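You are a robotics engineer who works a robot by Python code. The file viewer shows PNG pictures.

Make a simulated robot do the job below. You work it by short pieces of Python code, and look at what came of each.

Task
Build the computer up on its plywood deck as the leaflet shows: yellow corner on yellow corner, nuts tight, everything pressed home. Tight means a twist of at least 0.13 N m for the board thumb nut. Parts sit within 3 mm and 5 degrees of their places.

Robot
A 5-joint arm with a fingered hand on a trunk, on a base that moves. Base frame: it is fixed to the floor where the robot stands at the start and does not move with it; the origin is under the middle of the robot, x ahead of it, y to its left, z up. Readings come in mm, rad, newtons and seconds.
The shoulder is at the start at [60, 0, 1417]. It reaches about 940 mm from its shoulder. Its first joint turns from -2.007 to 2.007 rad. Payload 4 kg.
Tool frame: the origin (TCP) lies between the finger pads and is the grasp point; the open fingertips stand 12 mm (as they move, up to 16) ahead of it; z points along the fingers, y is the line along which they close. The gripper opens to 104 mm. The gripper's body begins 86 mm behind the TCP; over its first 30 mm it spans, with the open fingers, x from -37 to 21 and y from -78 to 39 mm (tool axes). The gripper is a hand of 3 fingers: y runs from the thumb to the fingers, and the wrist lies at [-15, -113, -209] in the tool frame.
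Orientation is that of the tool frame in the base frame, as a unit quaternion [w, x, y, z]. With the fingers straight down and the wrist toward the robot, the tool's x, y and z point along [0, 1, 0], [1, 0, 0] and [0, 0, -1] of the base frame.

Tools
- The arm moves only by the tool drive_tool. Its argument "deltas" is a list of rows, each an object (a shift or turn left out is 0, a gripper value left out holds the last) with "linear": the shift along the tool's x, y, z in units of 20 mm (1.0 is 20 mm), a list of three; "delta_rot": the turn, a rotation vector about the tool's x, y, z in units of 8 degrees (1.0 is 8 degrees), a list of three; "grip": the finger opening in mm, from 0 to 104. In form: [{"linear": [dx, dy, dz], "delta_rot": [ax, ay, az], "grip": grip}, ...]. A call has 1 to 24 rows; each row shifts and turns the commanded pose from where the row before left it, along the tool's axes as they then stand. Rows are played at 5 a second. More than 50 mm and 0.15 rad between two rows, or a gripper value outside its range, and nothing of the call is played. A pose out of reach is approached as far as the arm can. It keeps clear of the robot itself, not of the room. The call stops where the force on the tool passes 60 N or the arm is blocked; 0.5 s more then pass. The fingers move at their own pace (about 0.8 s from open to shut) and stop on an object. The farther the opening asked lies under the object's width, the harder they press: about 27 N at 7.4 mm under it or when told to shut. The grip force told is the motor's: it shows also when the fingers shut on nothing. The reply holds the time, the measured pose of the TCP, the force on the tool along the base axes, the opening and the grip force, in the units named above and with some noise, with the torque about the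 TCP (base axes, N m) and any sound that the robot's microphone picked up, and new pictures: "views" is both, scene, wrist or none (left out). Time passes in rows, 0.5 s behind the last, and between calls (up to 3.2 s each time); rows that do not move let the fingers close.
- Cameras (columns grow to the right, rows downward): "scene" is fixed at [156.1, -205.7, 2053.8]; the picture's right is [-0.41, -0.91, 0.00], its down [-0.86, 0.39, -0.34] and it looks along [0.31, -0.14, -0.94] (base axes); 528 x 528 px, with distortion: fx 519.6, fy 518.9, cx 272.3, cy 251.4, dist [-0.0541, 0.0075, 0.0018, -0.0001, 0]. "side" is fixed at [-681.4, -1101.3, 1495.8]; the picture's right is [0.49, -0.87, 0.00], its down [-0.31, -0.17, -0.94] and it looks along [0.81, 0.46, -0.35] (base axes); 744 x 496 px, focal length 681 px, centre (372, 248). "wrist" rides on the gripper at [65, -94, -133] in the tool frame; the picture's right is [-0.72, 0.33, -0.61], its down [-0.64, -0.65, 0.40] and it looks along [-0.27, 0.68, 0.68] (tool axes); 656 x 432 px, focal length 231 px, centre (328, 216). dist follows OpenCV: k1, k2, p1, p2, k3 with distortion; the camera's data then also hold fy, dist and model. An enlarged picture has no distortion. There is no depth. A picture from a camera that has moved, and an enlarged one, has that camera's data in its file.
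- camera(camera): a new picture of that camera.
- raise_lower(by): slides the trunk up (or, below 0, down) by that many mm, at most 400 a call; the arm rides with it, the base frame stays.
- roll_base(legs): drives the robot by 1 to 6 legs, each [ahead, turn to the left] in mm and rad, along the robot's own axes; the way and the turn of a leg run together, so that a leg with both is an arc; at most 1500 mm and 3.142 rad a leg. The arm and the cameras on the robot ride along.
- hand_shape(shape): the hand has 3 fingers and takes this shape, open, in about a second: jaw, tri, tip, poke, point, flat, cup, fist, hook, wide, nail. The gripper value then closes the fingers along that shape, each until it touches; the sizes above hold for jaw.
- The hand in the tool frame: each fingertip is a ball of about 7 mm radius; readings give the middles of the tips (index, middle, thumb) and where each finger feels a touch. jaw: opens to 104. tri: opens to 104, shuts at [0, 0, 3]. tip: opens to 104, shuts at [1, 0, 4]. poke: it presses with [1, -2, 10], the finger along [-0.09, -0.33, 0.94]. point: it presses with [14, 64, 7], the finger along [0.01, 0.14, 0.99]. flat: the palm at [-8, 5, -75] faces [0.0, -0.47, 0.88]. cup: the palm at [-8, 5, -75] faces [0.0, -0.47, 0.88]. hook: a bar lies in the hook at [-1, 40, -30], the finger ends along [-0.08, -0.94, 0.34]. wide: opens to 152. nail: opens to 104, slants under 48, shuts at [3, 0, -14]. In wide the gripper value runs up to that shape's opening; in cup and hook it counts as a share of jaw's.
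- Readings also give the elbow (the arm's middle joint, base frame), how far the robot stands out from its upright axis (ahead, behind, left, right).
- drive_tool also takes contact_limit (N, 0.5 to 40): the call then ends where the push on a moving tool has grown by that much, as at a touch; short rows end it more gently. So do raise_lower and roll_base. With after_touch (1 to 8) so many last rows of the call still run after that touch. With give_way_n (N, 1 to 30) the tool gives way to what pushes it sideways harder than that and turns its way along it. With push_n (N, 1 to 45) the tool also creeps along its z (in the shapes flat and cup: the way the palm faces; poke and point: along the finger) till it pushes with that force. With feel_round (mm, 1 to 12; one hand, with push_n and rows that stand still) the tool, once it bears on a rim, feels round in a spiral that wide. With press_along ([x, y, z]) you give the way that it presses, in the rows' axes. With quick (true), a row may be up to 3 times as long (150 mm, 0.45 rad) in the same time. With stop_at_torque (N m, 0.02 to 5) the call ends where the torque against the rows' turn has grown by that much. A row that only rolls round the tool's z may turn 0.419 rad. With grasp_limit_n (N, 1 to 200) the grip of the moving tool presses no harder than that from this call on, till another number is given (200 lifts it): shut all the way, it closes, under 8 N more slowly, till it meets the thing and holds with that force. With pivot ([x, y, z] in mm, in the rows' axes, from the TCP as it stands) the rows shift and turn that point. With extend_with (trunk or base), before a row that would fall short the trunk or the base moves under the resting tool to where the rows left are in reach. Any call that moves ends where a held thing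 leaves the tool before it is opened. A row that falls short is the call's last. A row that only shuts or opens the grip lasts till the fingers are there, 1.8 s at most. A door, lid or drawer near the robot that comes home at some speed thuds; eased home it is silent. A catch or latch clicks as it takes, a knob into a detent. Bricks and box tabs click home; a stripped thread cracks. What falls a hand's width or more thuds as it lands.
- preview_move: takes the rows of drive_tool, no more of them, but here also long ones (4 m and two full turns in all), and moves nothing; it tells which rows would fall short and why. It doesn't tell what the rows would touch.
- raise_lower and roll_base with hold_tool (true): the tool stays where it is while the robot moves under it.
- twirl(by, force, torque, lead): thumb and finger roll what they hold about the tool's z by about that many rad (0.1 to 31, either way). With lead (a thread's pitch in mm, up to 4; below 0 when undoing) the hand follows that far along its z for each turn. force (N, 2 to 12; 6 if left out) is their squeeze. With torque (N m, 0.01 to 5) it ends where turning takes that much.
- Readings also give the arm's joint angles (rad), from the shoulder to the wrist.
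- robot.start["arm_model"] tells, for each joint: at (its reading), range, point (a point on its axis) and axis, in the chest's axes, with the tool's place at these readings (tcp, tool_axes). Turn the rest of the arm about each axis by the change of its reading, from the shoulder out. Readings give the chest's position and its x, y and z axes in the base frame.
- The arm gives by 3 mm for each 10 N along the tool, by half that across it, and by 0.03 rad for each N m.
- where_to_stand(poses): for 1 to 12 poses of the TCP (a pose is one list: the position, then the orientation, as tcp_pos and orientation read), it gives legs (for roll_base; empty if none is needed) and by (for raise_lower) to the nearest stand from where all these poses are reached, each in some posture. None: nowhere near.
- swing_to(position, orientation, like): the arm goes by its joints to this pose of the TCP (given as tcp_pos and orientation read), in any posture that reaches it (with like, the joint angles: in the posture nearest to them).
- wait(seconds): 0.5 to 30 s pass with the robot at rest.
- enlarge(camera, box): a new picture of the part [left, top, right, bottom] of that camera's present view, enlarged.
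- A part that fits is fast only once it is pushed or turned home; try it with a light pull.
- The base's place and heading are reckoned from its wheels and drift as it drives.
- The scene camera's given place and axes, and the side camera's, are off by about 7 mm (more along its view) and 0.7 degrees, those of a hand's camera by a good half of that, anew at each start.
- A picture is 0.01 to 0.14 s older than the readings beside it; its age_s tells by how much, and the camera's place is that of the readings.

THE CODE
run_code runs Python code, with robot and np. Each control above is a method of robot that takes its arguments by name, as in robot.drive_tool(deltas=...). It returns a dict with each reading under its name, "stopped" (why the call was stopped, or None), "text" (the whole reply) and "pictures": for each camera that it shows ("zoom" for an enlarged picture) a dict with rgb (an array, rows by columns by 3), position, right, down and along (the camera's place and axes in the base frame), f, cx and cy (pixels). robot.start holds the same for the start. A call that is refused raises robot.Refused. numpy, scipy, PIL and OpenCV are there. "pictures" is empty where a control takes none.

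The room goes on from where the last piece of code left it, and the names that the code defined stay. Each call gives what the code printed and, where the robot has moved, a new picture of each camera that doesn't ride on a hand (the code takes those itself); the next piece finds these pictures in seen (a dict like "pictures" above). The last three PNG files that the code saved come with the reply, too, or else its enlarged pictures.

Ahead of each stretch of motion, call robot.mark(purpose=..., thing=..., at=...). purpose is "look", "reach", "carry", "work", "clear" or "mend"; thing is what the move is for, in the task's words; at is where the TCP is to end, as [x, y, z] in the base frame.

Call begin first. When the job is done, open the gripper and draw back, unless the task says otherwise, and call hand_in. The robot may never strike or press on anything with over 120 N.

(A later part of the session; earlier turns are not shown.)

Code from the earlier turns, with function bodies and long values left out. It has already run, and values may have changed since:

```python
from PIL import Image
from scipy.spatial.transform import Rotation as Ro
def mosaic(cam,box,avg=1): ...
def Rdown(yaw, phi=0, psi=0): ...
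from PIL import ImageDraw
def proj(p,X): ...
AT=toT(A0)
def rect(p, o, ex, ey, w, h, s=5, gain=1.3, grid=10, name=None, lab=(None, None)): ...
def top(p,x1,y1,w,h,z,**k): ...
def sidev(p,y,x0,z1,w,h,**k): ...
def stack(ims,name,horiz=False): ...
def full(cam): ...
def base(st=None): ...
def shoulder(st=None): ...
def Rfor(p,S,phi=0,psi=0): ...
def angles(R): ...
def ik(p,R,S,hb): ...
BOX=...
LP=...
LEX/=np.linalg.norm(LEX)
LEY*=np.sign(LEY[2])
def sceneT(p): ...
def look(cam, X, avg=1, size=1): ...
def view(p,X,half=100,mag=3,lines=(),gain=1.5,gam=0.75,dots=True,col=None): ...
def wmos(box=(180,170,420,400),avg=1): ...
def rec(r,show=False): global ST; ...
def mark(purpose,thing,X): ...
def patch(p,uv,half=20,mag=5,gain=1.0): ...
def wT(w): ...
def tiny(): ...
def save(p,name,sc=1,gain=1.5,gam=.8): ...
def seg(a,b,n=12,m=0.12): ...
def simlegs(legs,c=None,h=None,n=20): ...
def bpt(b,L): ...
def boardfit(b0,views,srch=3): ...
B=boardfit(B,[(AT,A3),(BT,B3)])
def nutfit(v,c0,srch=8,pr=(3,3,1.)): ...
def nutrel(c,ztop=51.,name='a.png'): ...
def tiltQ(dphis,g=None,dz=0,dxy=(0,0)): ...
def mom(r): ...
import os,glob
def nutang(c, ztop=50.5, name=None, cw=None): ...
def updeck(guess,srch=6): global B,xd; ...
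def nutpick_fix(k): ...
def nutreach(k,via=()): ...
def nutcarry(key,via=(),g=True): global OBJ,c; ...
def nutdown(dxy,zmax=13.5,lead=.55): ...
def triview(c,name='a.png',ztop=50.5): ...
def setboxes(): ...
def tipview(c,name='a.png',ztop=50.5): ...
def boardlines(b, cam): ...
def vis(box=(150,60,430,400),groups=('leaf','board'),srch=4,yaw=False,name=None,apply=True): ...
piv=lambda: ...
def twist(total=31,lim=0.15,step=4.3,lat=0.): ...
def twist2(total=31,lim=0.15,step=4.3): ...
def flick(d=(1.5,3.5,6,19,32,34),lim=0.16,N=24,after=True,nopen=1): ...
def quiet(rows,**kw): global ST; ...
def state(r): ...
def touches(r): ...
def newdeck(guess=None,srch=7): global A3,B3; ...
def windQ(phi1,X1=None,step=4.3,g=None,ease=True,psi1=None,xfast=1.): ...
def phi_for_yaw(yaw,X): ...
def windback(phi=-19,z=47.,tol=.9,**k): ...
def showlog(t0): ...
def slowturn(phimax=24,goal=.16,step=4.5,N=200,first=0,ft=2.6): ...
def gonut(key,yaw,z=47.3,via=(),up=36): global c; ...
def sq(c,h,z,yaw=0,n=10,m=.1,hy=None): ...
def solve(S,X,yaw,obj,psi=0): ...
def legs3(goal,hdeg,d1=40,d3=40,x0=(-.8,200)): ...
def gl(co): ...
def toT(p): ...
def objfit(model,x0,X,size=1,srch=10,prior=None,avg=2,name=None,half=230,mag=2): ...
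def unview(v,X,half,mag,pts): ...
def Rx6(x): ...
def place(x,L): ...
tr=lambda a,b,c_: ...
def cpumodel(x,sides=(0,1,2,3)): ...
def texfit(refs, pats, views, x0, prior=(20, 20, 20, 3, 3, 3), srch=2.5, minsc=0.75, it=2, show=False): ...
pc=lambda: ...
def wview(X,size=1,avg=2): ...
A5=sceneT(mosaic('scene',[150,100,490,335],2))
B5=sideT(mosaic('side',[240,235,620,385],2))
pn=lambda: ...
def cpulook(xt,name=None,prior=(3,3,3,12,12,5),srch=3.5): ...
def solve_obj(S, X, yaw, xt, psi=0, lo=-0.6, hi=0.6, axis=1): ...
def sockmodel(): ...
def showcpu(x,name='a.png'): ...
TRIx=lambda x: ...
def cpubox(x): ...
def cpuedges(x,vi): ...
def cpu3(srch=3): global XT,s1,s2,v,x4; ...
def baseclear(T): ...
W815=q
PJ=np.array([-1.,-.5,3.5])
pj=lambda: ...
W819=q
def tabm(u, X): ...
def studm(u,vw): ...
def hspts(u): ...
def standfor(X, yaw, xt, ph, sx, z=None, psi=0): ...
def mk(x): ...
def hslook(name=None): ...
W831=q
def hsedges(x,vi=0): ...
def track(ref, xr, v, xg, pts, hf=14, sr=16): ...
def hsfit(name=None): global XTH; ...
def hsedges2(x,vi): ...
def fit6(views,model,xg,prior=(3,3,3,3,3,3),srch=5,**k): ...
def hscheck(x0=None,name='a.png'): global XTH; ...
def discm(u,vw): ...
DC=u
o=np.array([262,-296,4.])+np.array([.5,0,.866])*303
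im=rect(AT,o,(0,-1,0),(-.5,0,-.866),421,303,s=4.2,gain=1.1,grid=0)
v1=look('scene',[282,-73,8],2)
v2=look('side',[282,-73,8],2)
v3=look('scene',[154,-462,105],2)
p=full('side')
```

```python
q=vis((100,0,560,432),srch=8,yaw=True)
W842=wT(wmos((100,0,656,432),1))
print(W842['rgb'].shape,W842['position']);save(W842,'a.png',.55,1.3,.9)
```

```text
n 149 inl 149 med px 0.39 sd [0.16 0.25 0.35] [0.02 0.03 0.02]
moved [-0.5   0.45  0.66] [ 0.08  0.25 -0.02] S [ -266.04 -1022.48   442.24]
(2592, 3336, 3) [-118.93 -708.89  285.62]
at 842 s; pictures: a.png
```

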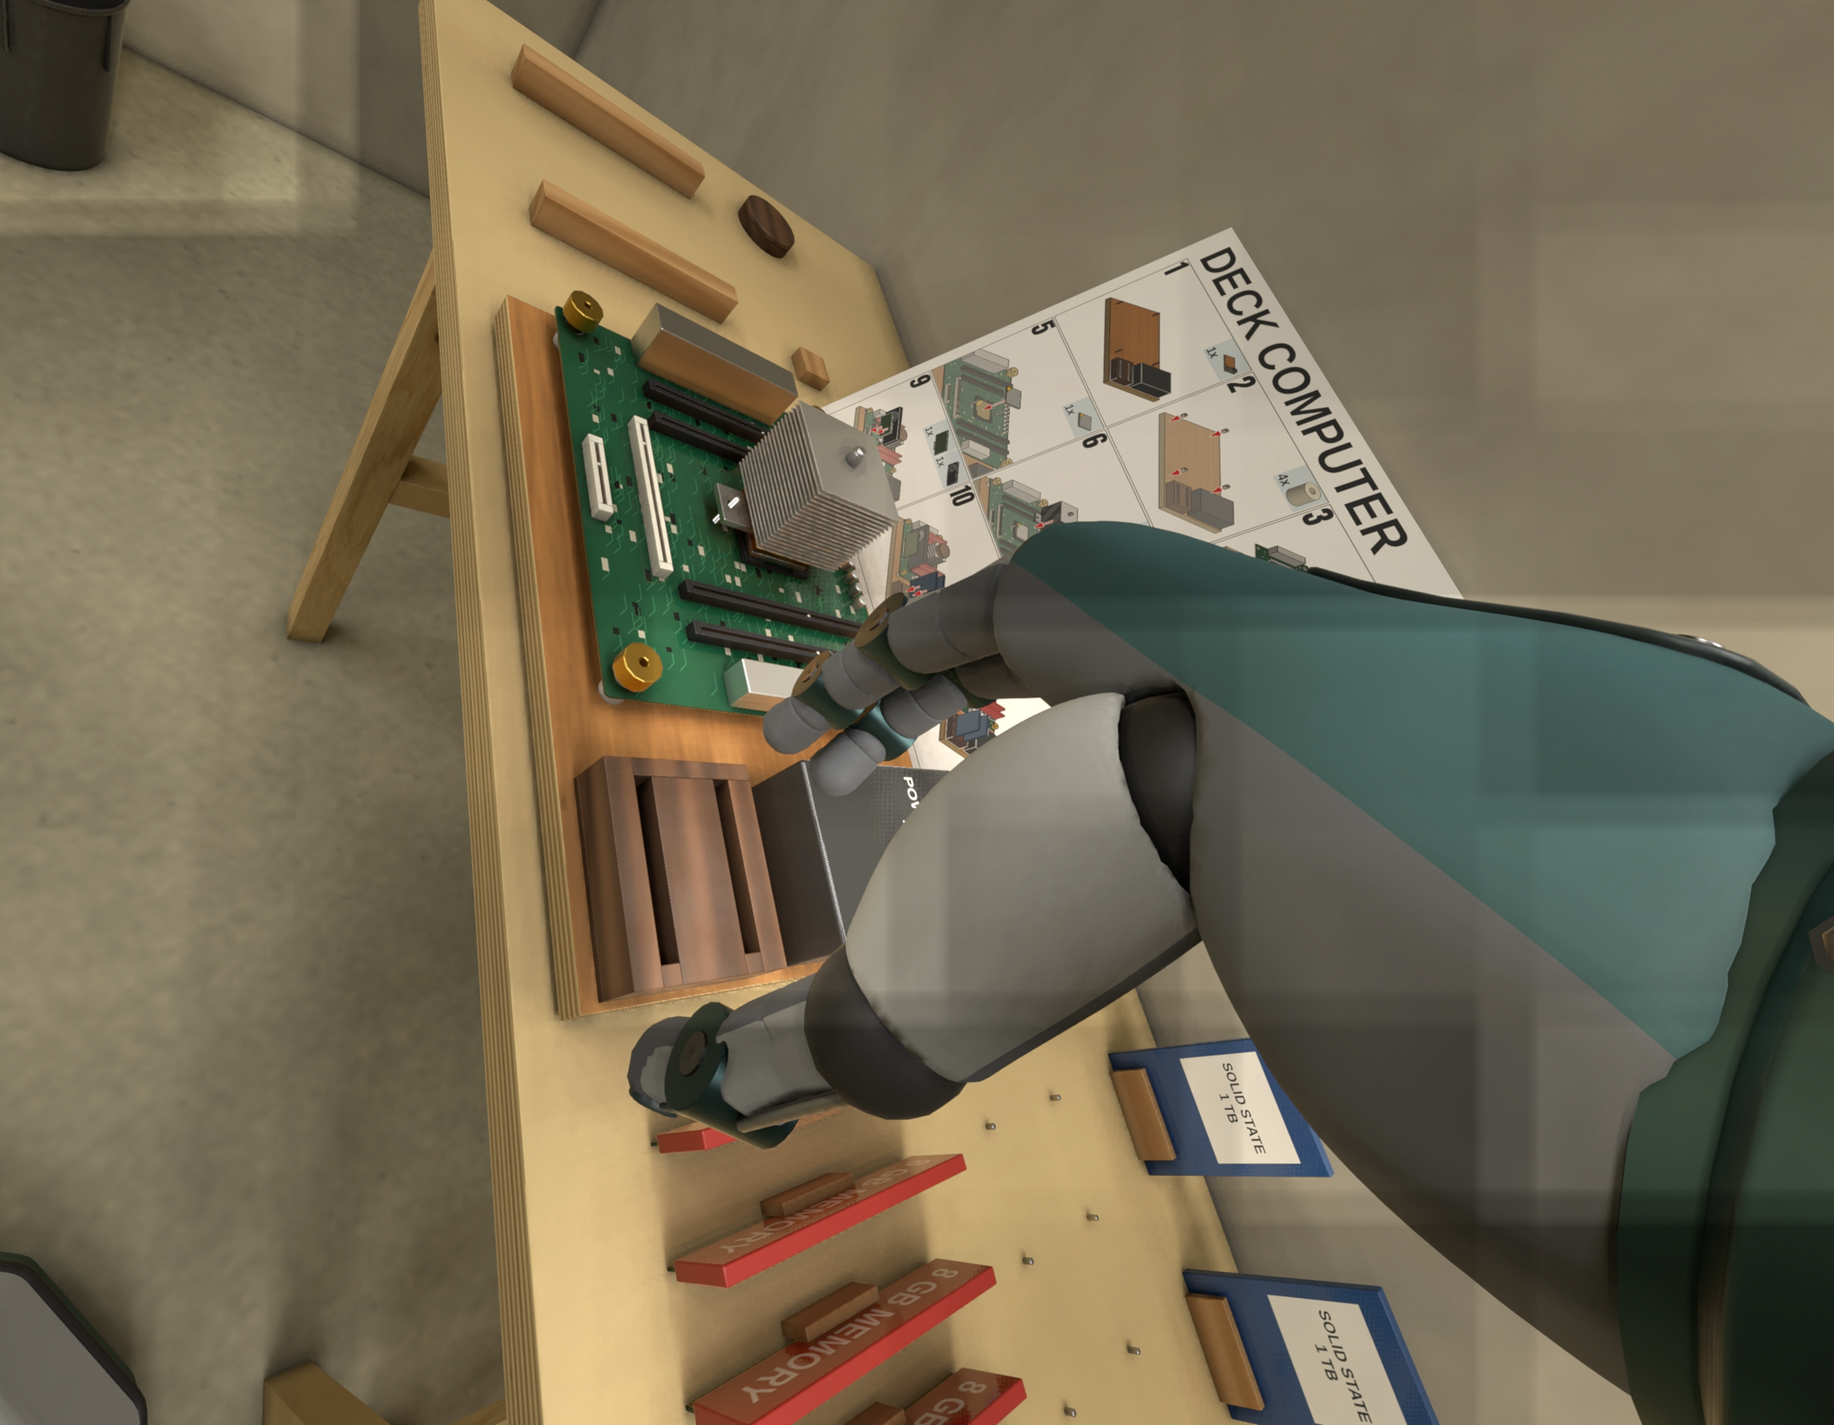

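```python
A8=sceneT(mosaic('scene',[180,200,400,335],2))
ims=[top(v,230,-375,45,150,42.6,s=10,gain=2.2,grid=10) for v in (A8,W842,W815,W705)]
stack(ims,'a.png',True)
ims=[top(v,230,-504,45,150,42.6,s=10,gain=2.2,grid=10) for v in (A8,W842,W815,W705)]
stack(ims,'b.png',True)
```

```text
at 842 s; pictures: a.png, b.png
```

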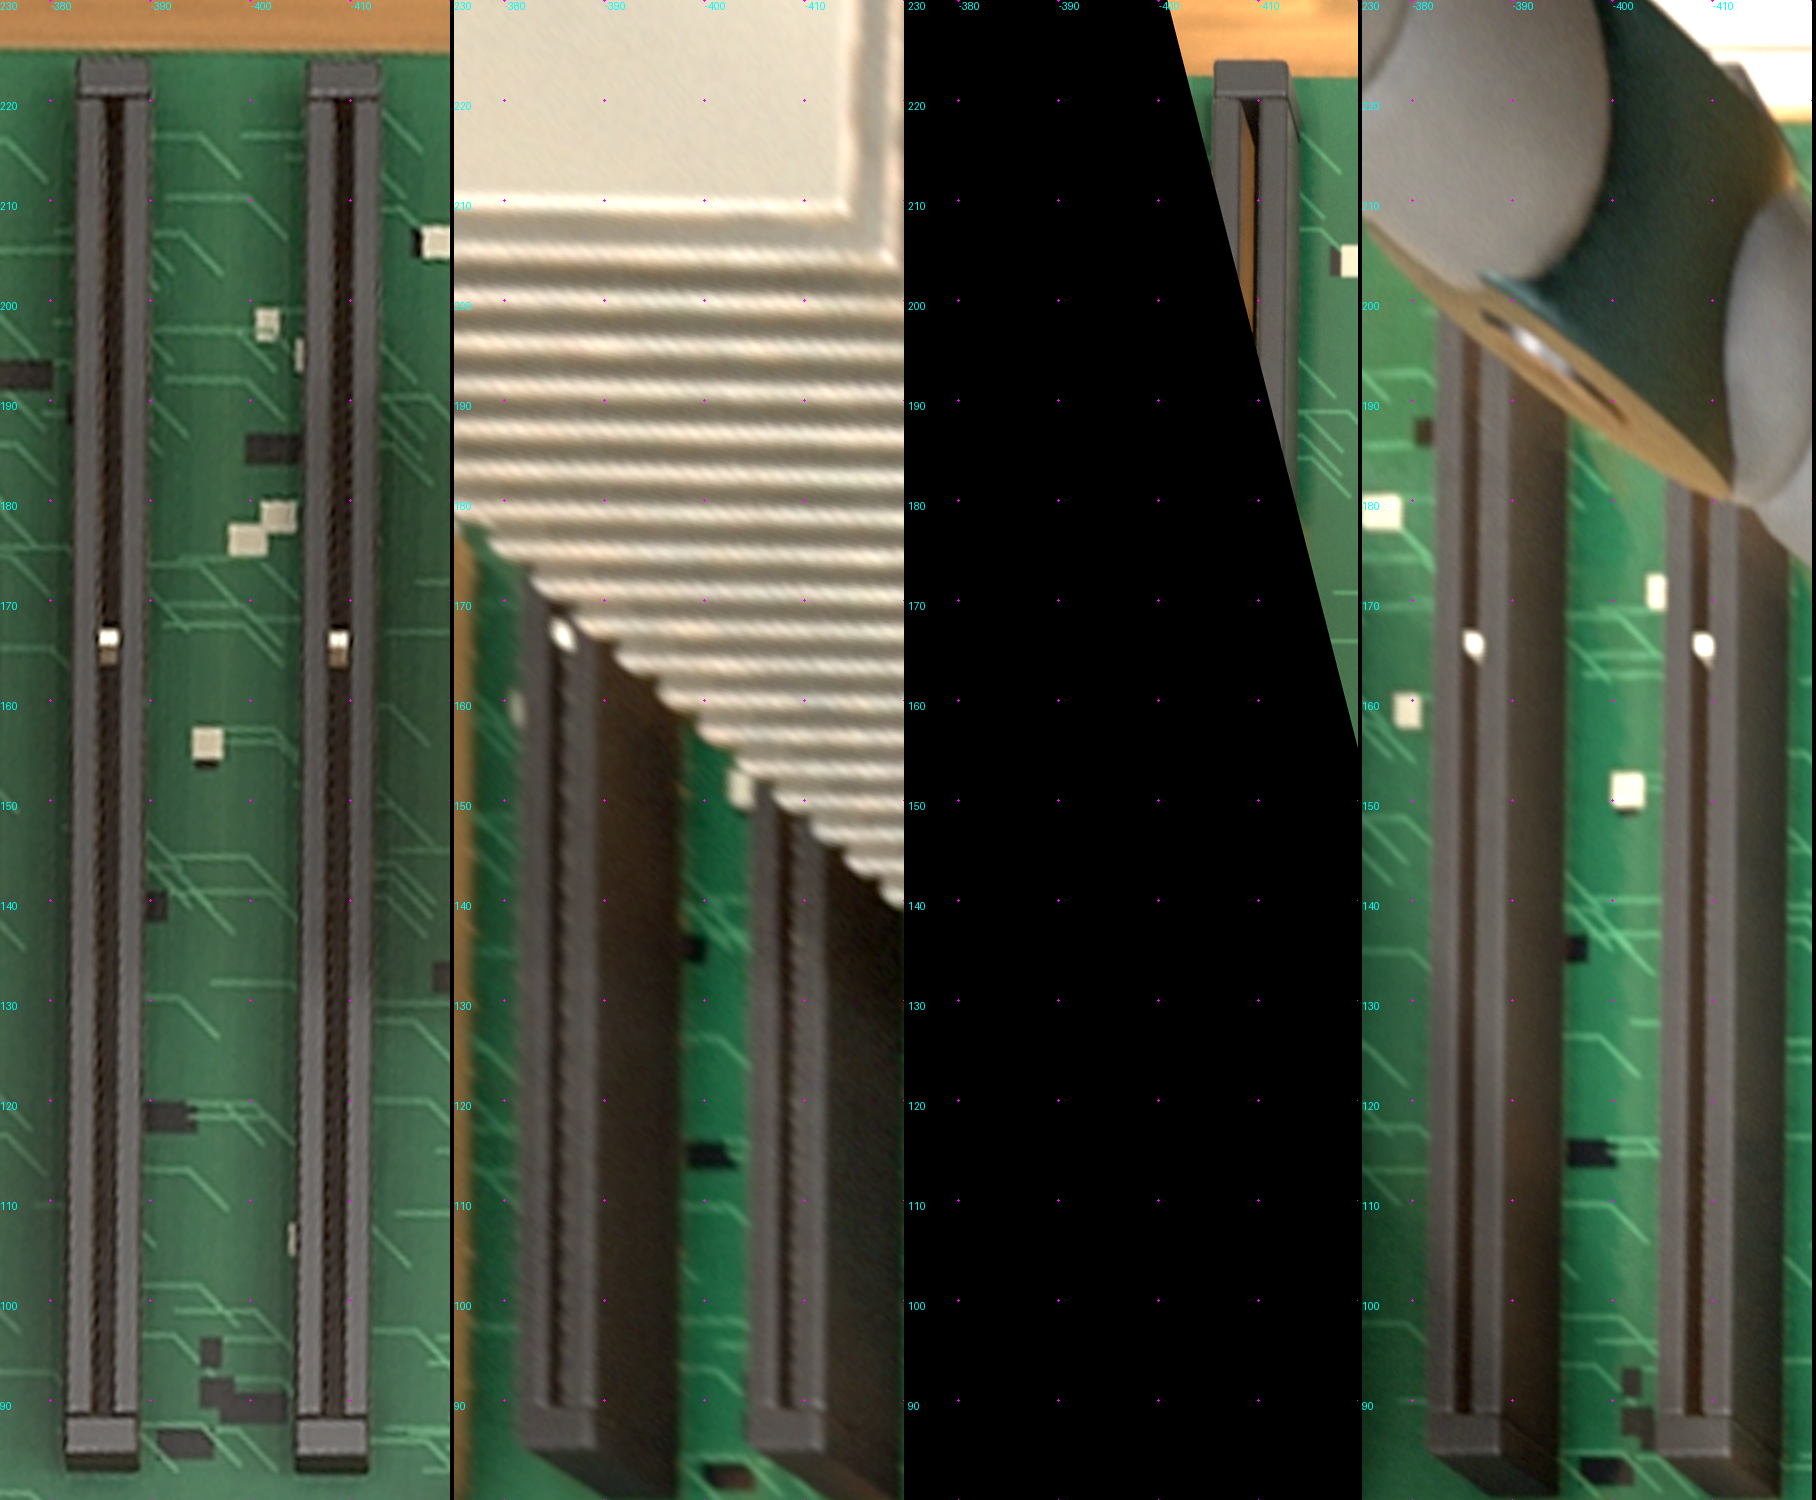

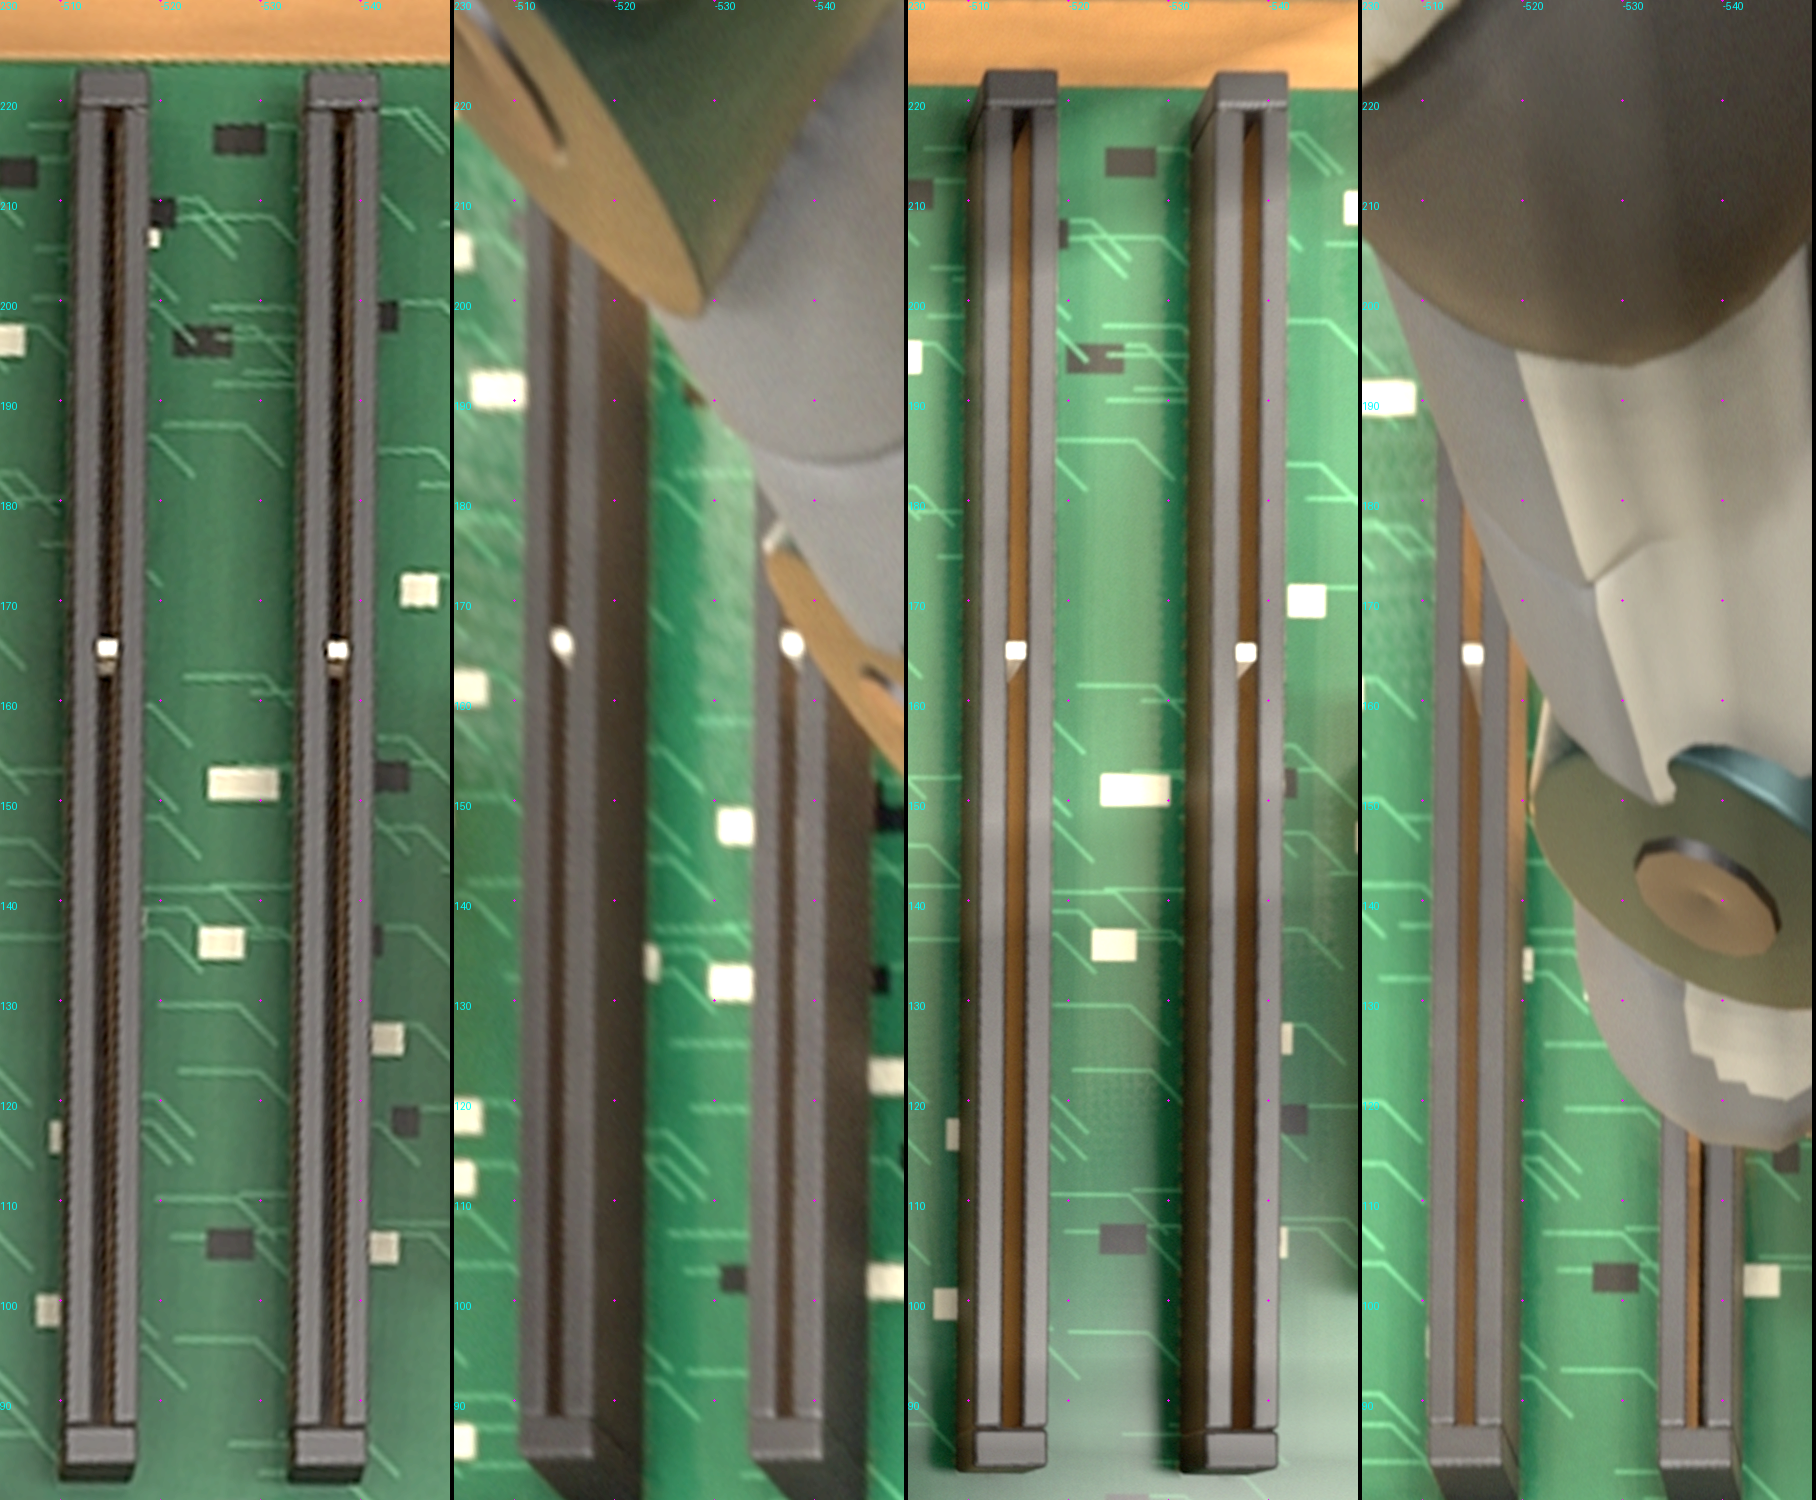

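```python
SLOT=[bpt(B,[22.05,y_,7]) for y_ in (76,53,-53,-76)];print(SLOT)
for n_ in ('W819','W831','W842','W815'): print(n_,globals()[n_]['position'])
ims=[sidev(v,y_,40,45,150,50,s=10,gain=1.8,grid=10) for v,y_ in ((W842,-781.2),(W842,-821.2),(B5,-867.15))]
stack(ims,'a.png')
ims=[sidev(v,y_,40,45,150,50,s=10,gain=1.8,grid=10) for v,y_ in ((W831,-741.2),(W831,-781.2),(W819,-741.2))]
stack(ims,'b.png')
```

```text
[array([ 154.53, -385.84,   42.6 ]), array([ 154.32, -408.84,   42.6 ]), array([ 153.37, -514.83,   42.6 ]), array([ 153.16, -537.83,   42.6 ])]
W819 [ 145.93 -662.53  156.86]
W831 [   1.21 -893.27  223.3 ]
W842 [-118.93 -708.89  285.62]
W815 [  64.85 -454.24  255.72]
at 842 s; pictures: a.png, b.png
```

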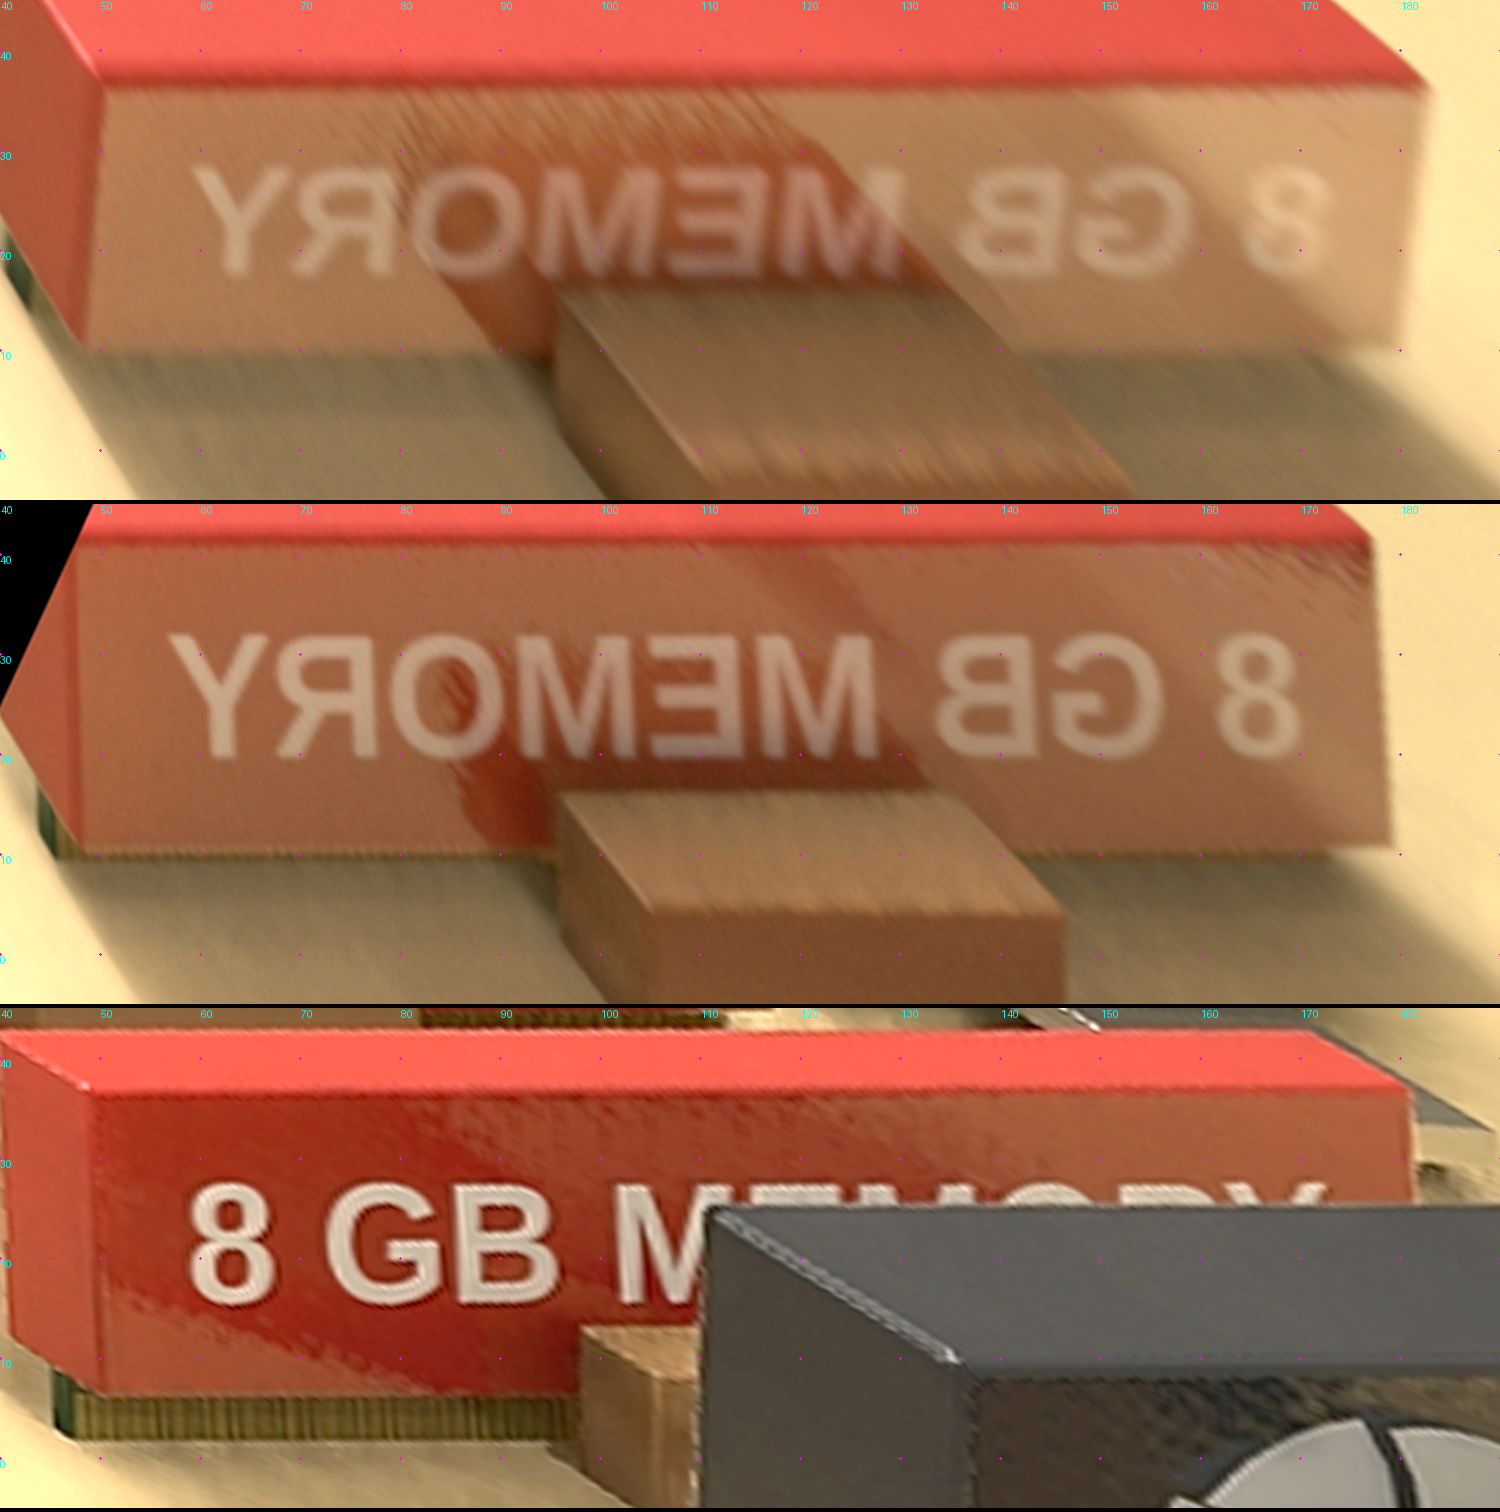

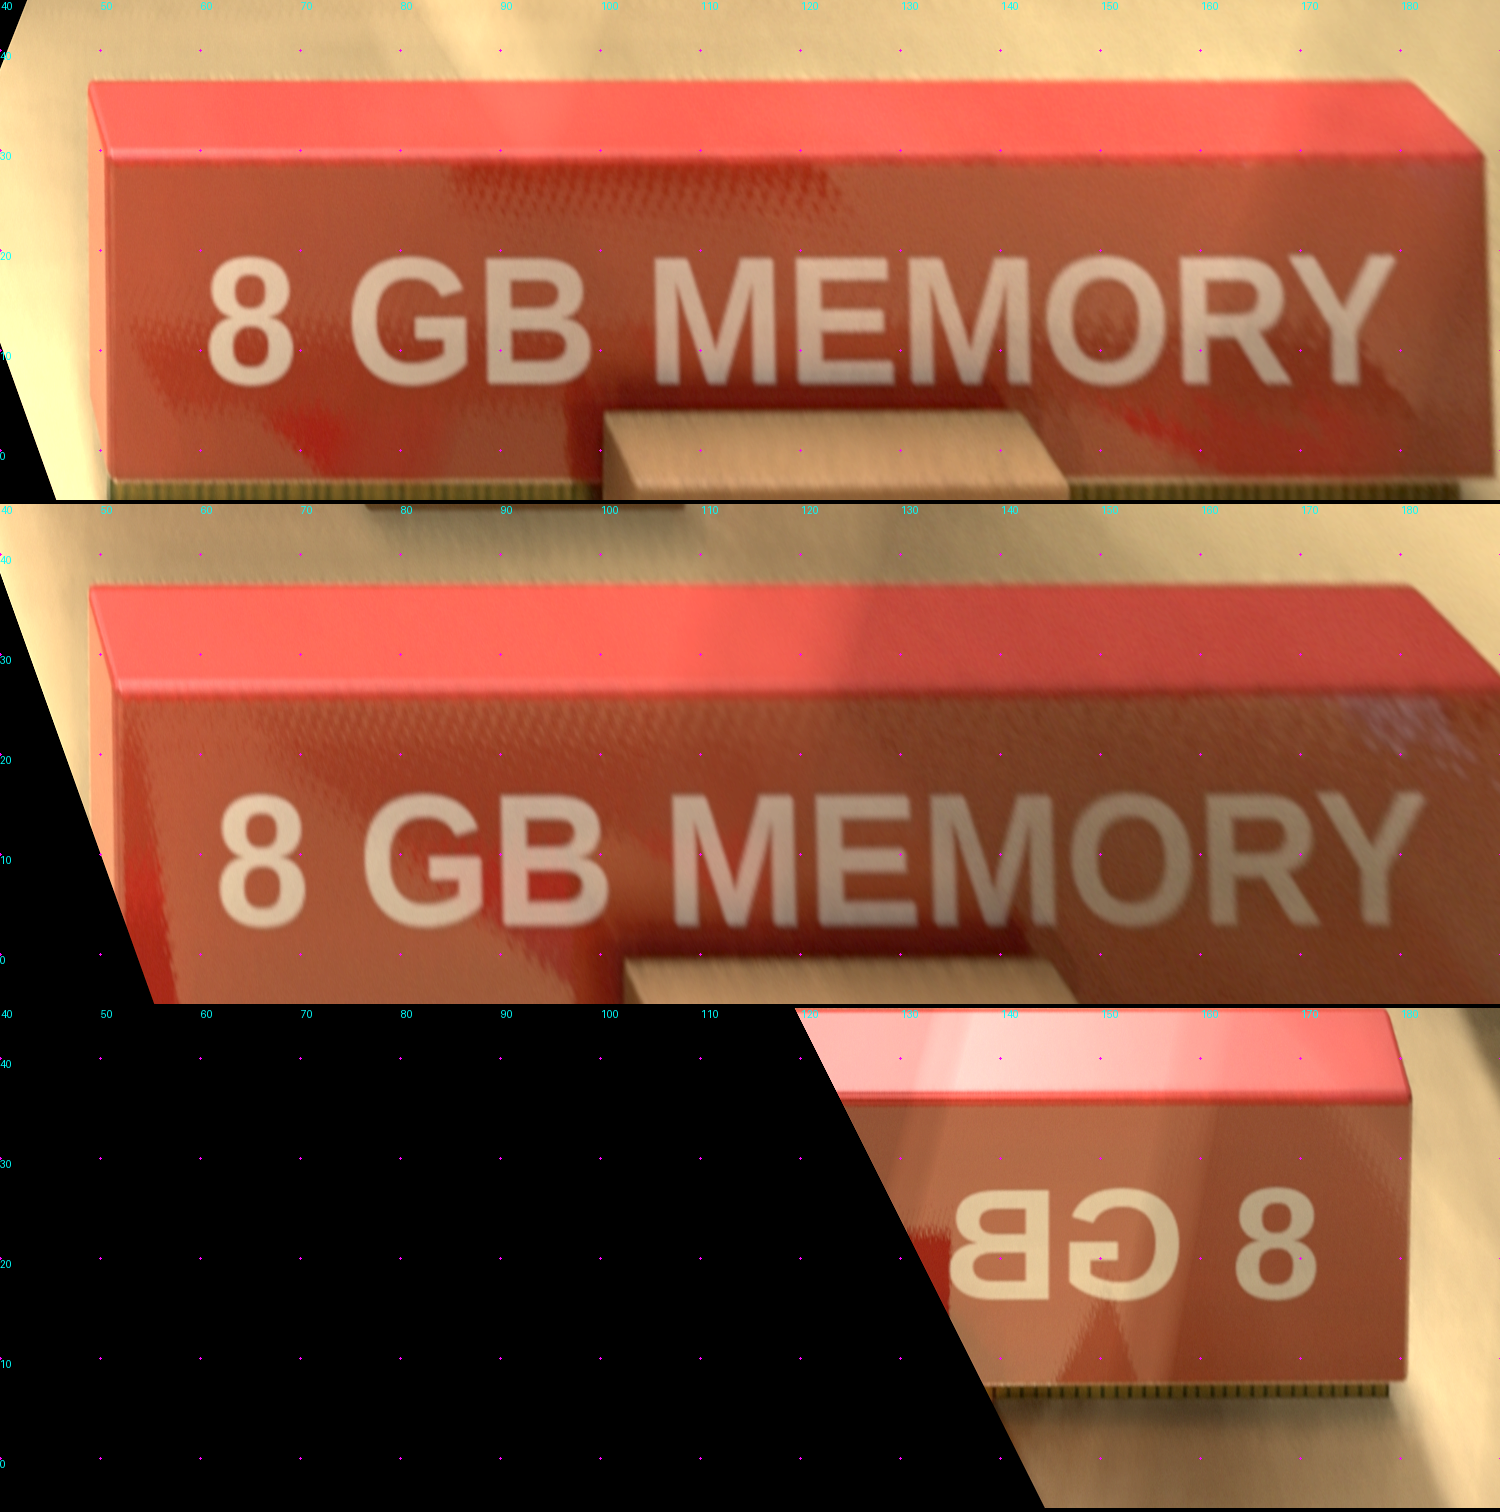

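```python
def boxedges(lo,hi,n=12,m=.06,dens=None):
    lo=np.array(lo,float);hi=np.array(hi,float);E=[]
    for ax in range(3):
        o1,o2=[k for k in range(3) if k!=ax]
        for s1 in (0,1):
            for s2 in (0,1):
                a=lo.copy();a[o1]=(lo,hi)[s1][o1];a[o2]=(lo,hi)[s2][o2];b=a.copy();b[ax]=hi[ax]
                n1=np.zeros(3);n1[o1]=2*s1-1;n2=np.zeros(3);n2[o2]=2*s2-1
                Ln=hi[ax]-lo[ax];k=max(4,int(Ln/(dens or 3)));mm=min(.3,1.0/Ln)
                E.append((seg(a,b,k,mm),n1,n2))
    return E
def hidden(P,C,occ,eps=.4):
    # occ: list of (x6,lo,hi) boxes or (centre,radius) balls
    h=np.zeros(len(P),bool)
    for o in occ:
        if len(o)==2:
            c_,r_=o;d=C-P;L=np.linalg.norm(d,axis=1);d=d/L[:,None];t=((c_-P)*d).sum(1).clip(0,L);h|=np.linalg.norm(P+d*t[:,None]-c_,axis=1)<r_;continue
        x,lo,hi=o;Rm=Rx6(x);p=(P-x[:3])@Rm;c_=(C-x[:3])@Rm;d=c_-p;d[abs(d)<1e-9]=1e-9
        t0=(np.array(lo)-p)/d;t1=(np.array(hi)-p)/d;tn=np.minimum(t0,t1).max(1);tf=np.maximum(t0,t1).min(1)
        h|=(np.minimum(tf,1)-np.maximum(tn,0))*np.linalg.norm(d,axis=1)>eps
    return h
def visedges(parts,x,v,occ=(),skipbottom=False,minang=.06):
    # visible edge samples in the thing's own frame
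    C=np.array(v['position']);Rm=Rx6(x);cl=(C-x[:3])@Rm;out=[];H,W=v['rgb'].shape[:2]
    for pi,(lo,hi) in enumerate(parts):
        for P,n1,n2 in boxedges(lo,hi):
            d=cl-P.mean(0);d/=np.linalg.norm(d)
            if max(d@n1,d@n2)<minang: continue
            if min(abs(d@n1),abs(d@n2))<minang*.5: continue
            Pw=place(x,P);h=hidden(Pw,C,[(x,a,b) for k,(a,b) in enumerate(parts) if k!=pi],eps=.05)|hidden(Pw,C,occ)
            uv=proj(v,Pw);h|=(uv[:,0]<10)|(uv[:,0]>W-10)|(uv[:,1]<10)|(uv[:,1]>H-10)|((Pw-C)@np.array(v['along'])<10)
            if (~h).sum()>=3: out.append(P[~h])
    return out
def boxfit(views,parts,xg,occ=(),srch=6,prior=(5,5,5,8,8,8),rounds=2,occs=None,**k):
    x=np.array(xg,float)
    for it in range(rounds):
        E=[visedges(parts,x,v,list(occ)+(list(occs[i]) if occs else [])) for i,v in enumerate(views)]
        x,inf=fit6(views,lambda x_,vi:[place(x_,P) for P in E[vi]],x,prior=prior,srch=srch if it==0 else 3,**k)
    return x,inf,E
def showfit(views,x,E,name,ctr=(0,0,15),px=620,gain=1.7):
    ims=[]
    for v,e in zip(views,E):
        if not e: continue
        uv=proj(v,place(x,np.vstack(e)));cc=(uv.min(0)+uv.max(0))/2;half=int((uv.max(0)-uv.min(0)).max()/2+25)
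        a=patch(v,cc,half,1);mag=px/(2*half);im=Image.fromarray((255*((a/255.*gain).clip(0,1))**.75).astype(np.uint8)).resize((px,px),Image.LANCZOS);d=ImageDraw.Draw(im)
        for u_ in (uv-cc)*mag+px/2: d.ellipse([u_[0]-.9,u_[1]-.9,u_[0]+.9,u_[1]+.9],fill=(0,255,255))
        ims.append(im)
    if name: stack(ims,name,True)
    return ims
STK=[([-66.25,-3,6],[66.25,3,37])]
RY={'A':-744.2,'B':-784.2,'C':-824.2,'D':-864.2}
RX={k:np.array([115.1,y_,0,0,0,0.]) for k,y_ in RY.items()}
Z6=np.zeros(6)
def occ_for(k): return [(RX[j],[-67,-3.6,0],[67,3.6,38]) for j in RX if j!=k]+[(Z6,[94,y_-11,0],[136,y_+11,16]) for y_ in RY.values()]+[(Z6,[38,-920,0],[192,-901,69]),(Z6,[64,-978,0],[162,-963,53])]+[(Z6,*BOX[n]) for n in ('psu','bay')]
vs=[A5,B5,W831,W842]
for it in range(2):
  for k in 'ABCD':
    v_=[A5,B5]+([W831] if k in 'AB' else [])+([W842] if k in 'BC' else [])+([W819] if k=='A' else [])
    RX[k],inf,E=boxfit(v_,STK,RX[k],occ_for(k),srch=8)
    if it: 
        print(k,RX[k][:3],np.degrees(RX[k][3:]/100),inf,'top',place(RX[k],[0,0,37]))
        if k in 'ABC': showfit(v_,RX[k],E,'abc'['ABC'.index(k)]+'.png',px=480)
```

```text
A [ 114.76 -744.6    -0.04] [-0.69  0.06  0.09] (494, 414, 0.47) top [ 114.8  -744.16   36.96]
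B [ 114.99 -785.05    0.25] [-1.11  0.04  0.09] (562, 482, 0.48) top [ 115.02 -784.33   37.25]
C [ 114.94 -825.07    0.38] [ 1.96  0.02 -0.01] (406, 342, 0.51) top [ 114.96 -826.33   37.36]
D [ 114.96 -865.07    0.1 ] [-1.41  0.03  0.  ] (290, 258, 0.28) top [ 114.98 -864.17   37.09]
at 842 s; pictures: a.png, b.png, c.png
```

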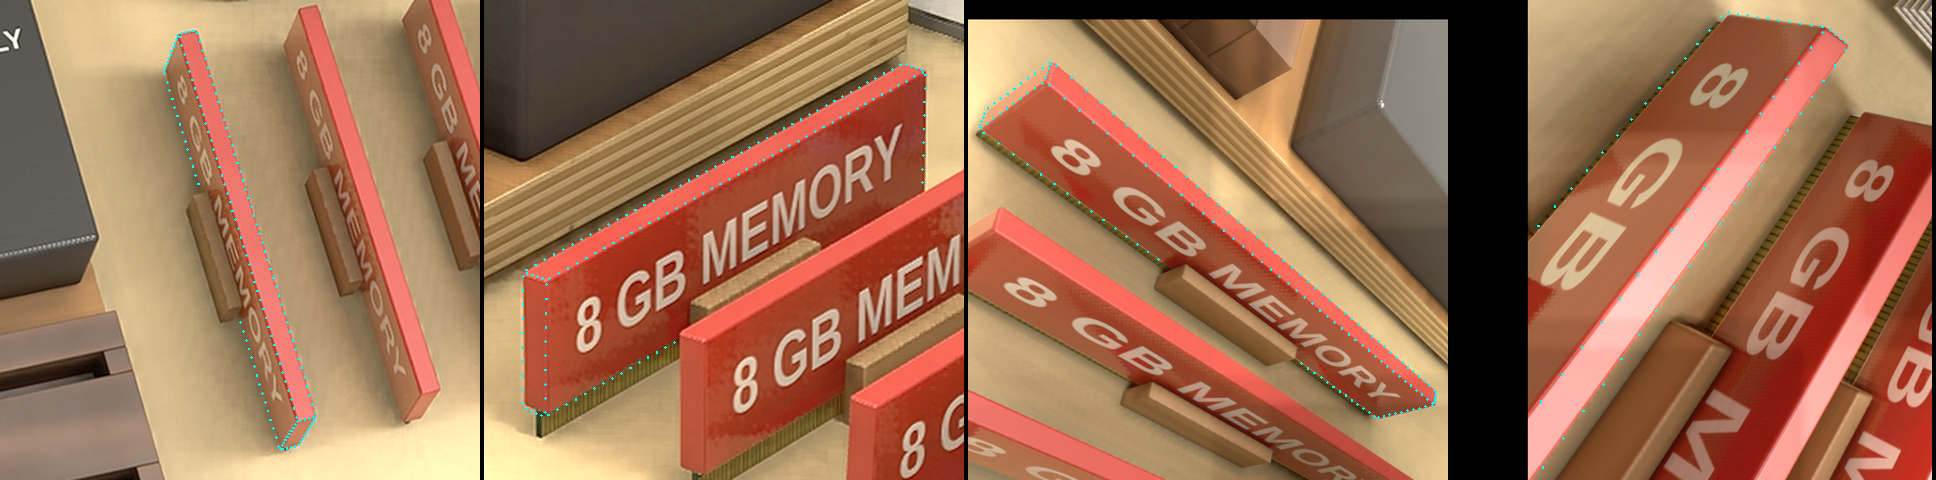

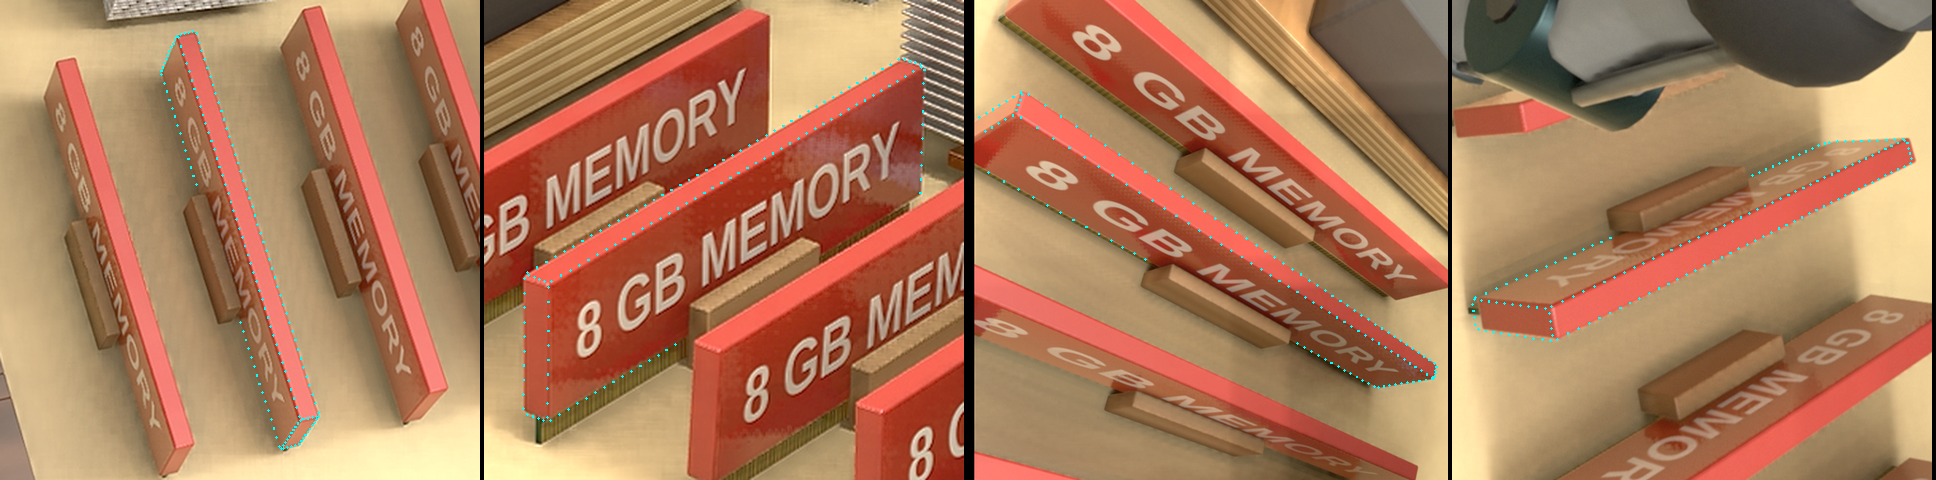

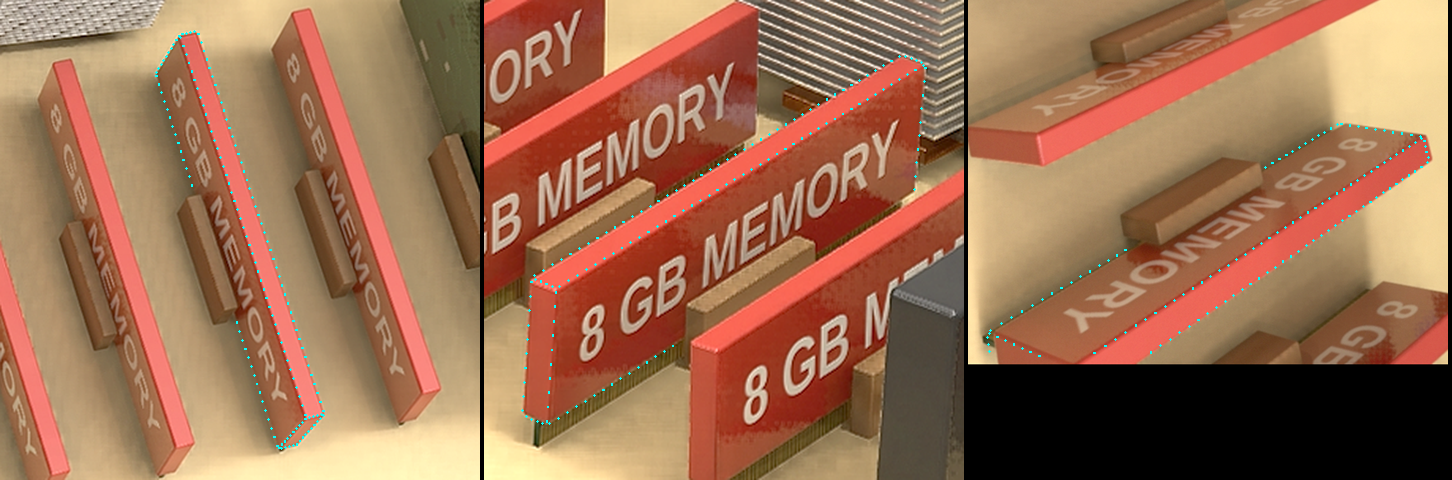

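```python
xt0=(PJ.copy(),Ro.from_euler('y',-np.radians(39)).as_matrix()@Rdown(-np.pi/2).T)
print((Rdown(-np.pi/2,np.radians(39))@xt0[1]).round(3))
for X in ([115,-745,28],[154.5,-385.8,70]):
    S_,p_,R_=standfor(X,0,xt0,np.radians(39),-310);print(S_,p_,np.degrees(angles(R_)),ik(p_,R_,S_,-np.pi/2))
c_,h_=base();print(c_,np.degrees(h_))
goal=np.array([-312,-181.]);v_=c_[:2]-goal;hd=np.arctan2(v_[1],v_[0])
legs=[[0,round(float(hd-h_),4)],[round(-float(np.linalg.norm(v_)),1),0]];T=simlegs(legs);print(legs,T[-1],baseclear(T))
S_=np.r_[T[-1,:2]+60*np.array([np.cos(hd),np.sin(hd)]),442]
for X in ([281.9,-73.15,12],[154,-461.7,118]):
    print(ik(np.array(X),Rfor(np.array(X),S_),S_,hd))
tiny()
```

```text
[[ 1. -0.  0.]
 [-0.  1.  0.]
 [ 0.  0.  1.]]
[-310.   -296.62  442.24] [ 113.57 -745.5    31.35] [-90.  39.  -0.] (array([-0.7 ,  1.22,  1.73, -0.7 ,  0.93]), array([ -97.7 , -550.79,  524.91]), np.float64(507.4182340071151))
[-310.    109.87  442.24] [ 153.07 -386.3    73.35] [-90.  39.  -0.] (array([-0.7 ,  1.17,  1.57, -0.5 ,  0.93]), array([-100.18, -141.33,  539.11]), np.float64(543.355845635098))
[-320.78 -996.91  442.24] -24.93941120398494
[[0, -1.1463], [-816.0, 0]] [-311.98 -180.96   -1.58] {'legL': 63, 'legR': 52, 'bin': 570, 'wall': 432}
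(array([-1.83,  1.19,  1.54, -0.24,  0.  ]), array([   6.34, -159.29,  531.96]), np.float64(550.3491327873614))
(array([-1.11,  0.78,  2.07, -0.36,  0.  ]), array([ -75.99, -361.49,  656.42]), np.float64(418.5835645547876))
at 842 s; pictures: t.png
```

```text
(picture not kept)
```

```python
mark('reach','brown disc',[281.9,-73.15,13])
r=rec(robot.roll_base(legs=legs));print(r['stopped'],base())
q=vis((100,0,560,432),srch=18,yaw=True,name='w.png');print(base(),np.degrees(base()[1]),shoulder())
```

```text
T [  97.32 -328.84  159.69] ypp [-13.87  -0.07  -0.22] F [ 0.99 -0.57 -0.7 ] gap 72.0 gf 0.0 stops so far: 1
None (array([-324.36, -178.11,  442.84]), np.float64(-1.5695939993996693))
n 143 inl 142 med px 0.43 sd [0.16 0.16 0.16] [0.02 0.03 0.03]
moved [ 3.81  2.88 -0.98] [ 0.18  0.04 -0.18] S [-320.37 -234.6   441.86]
(array([-320.09, -173.93,  441.86]), np.float64(-1.5726714618688304)) -90.10743732575337 [-320.37 -234.6   441.86]
at 850 s; pictures: scene, side, w.png
```

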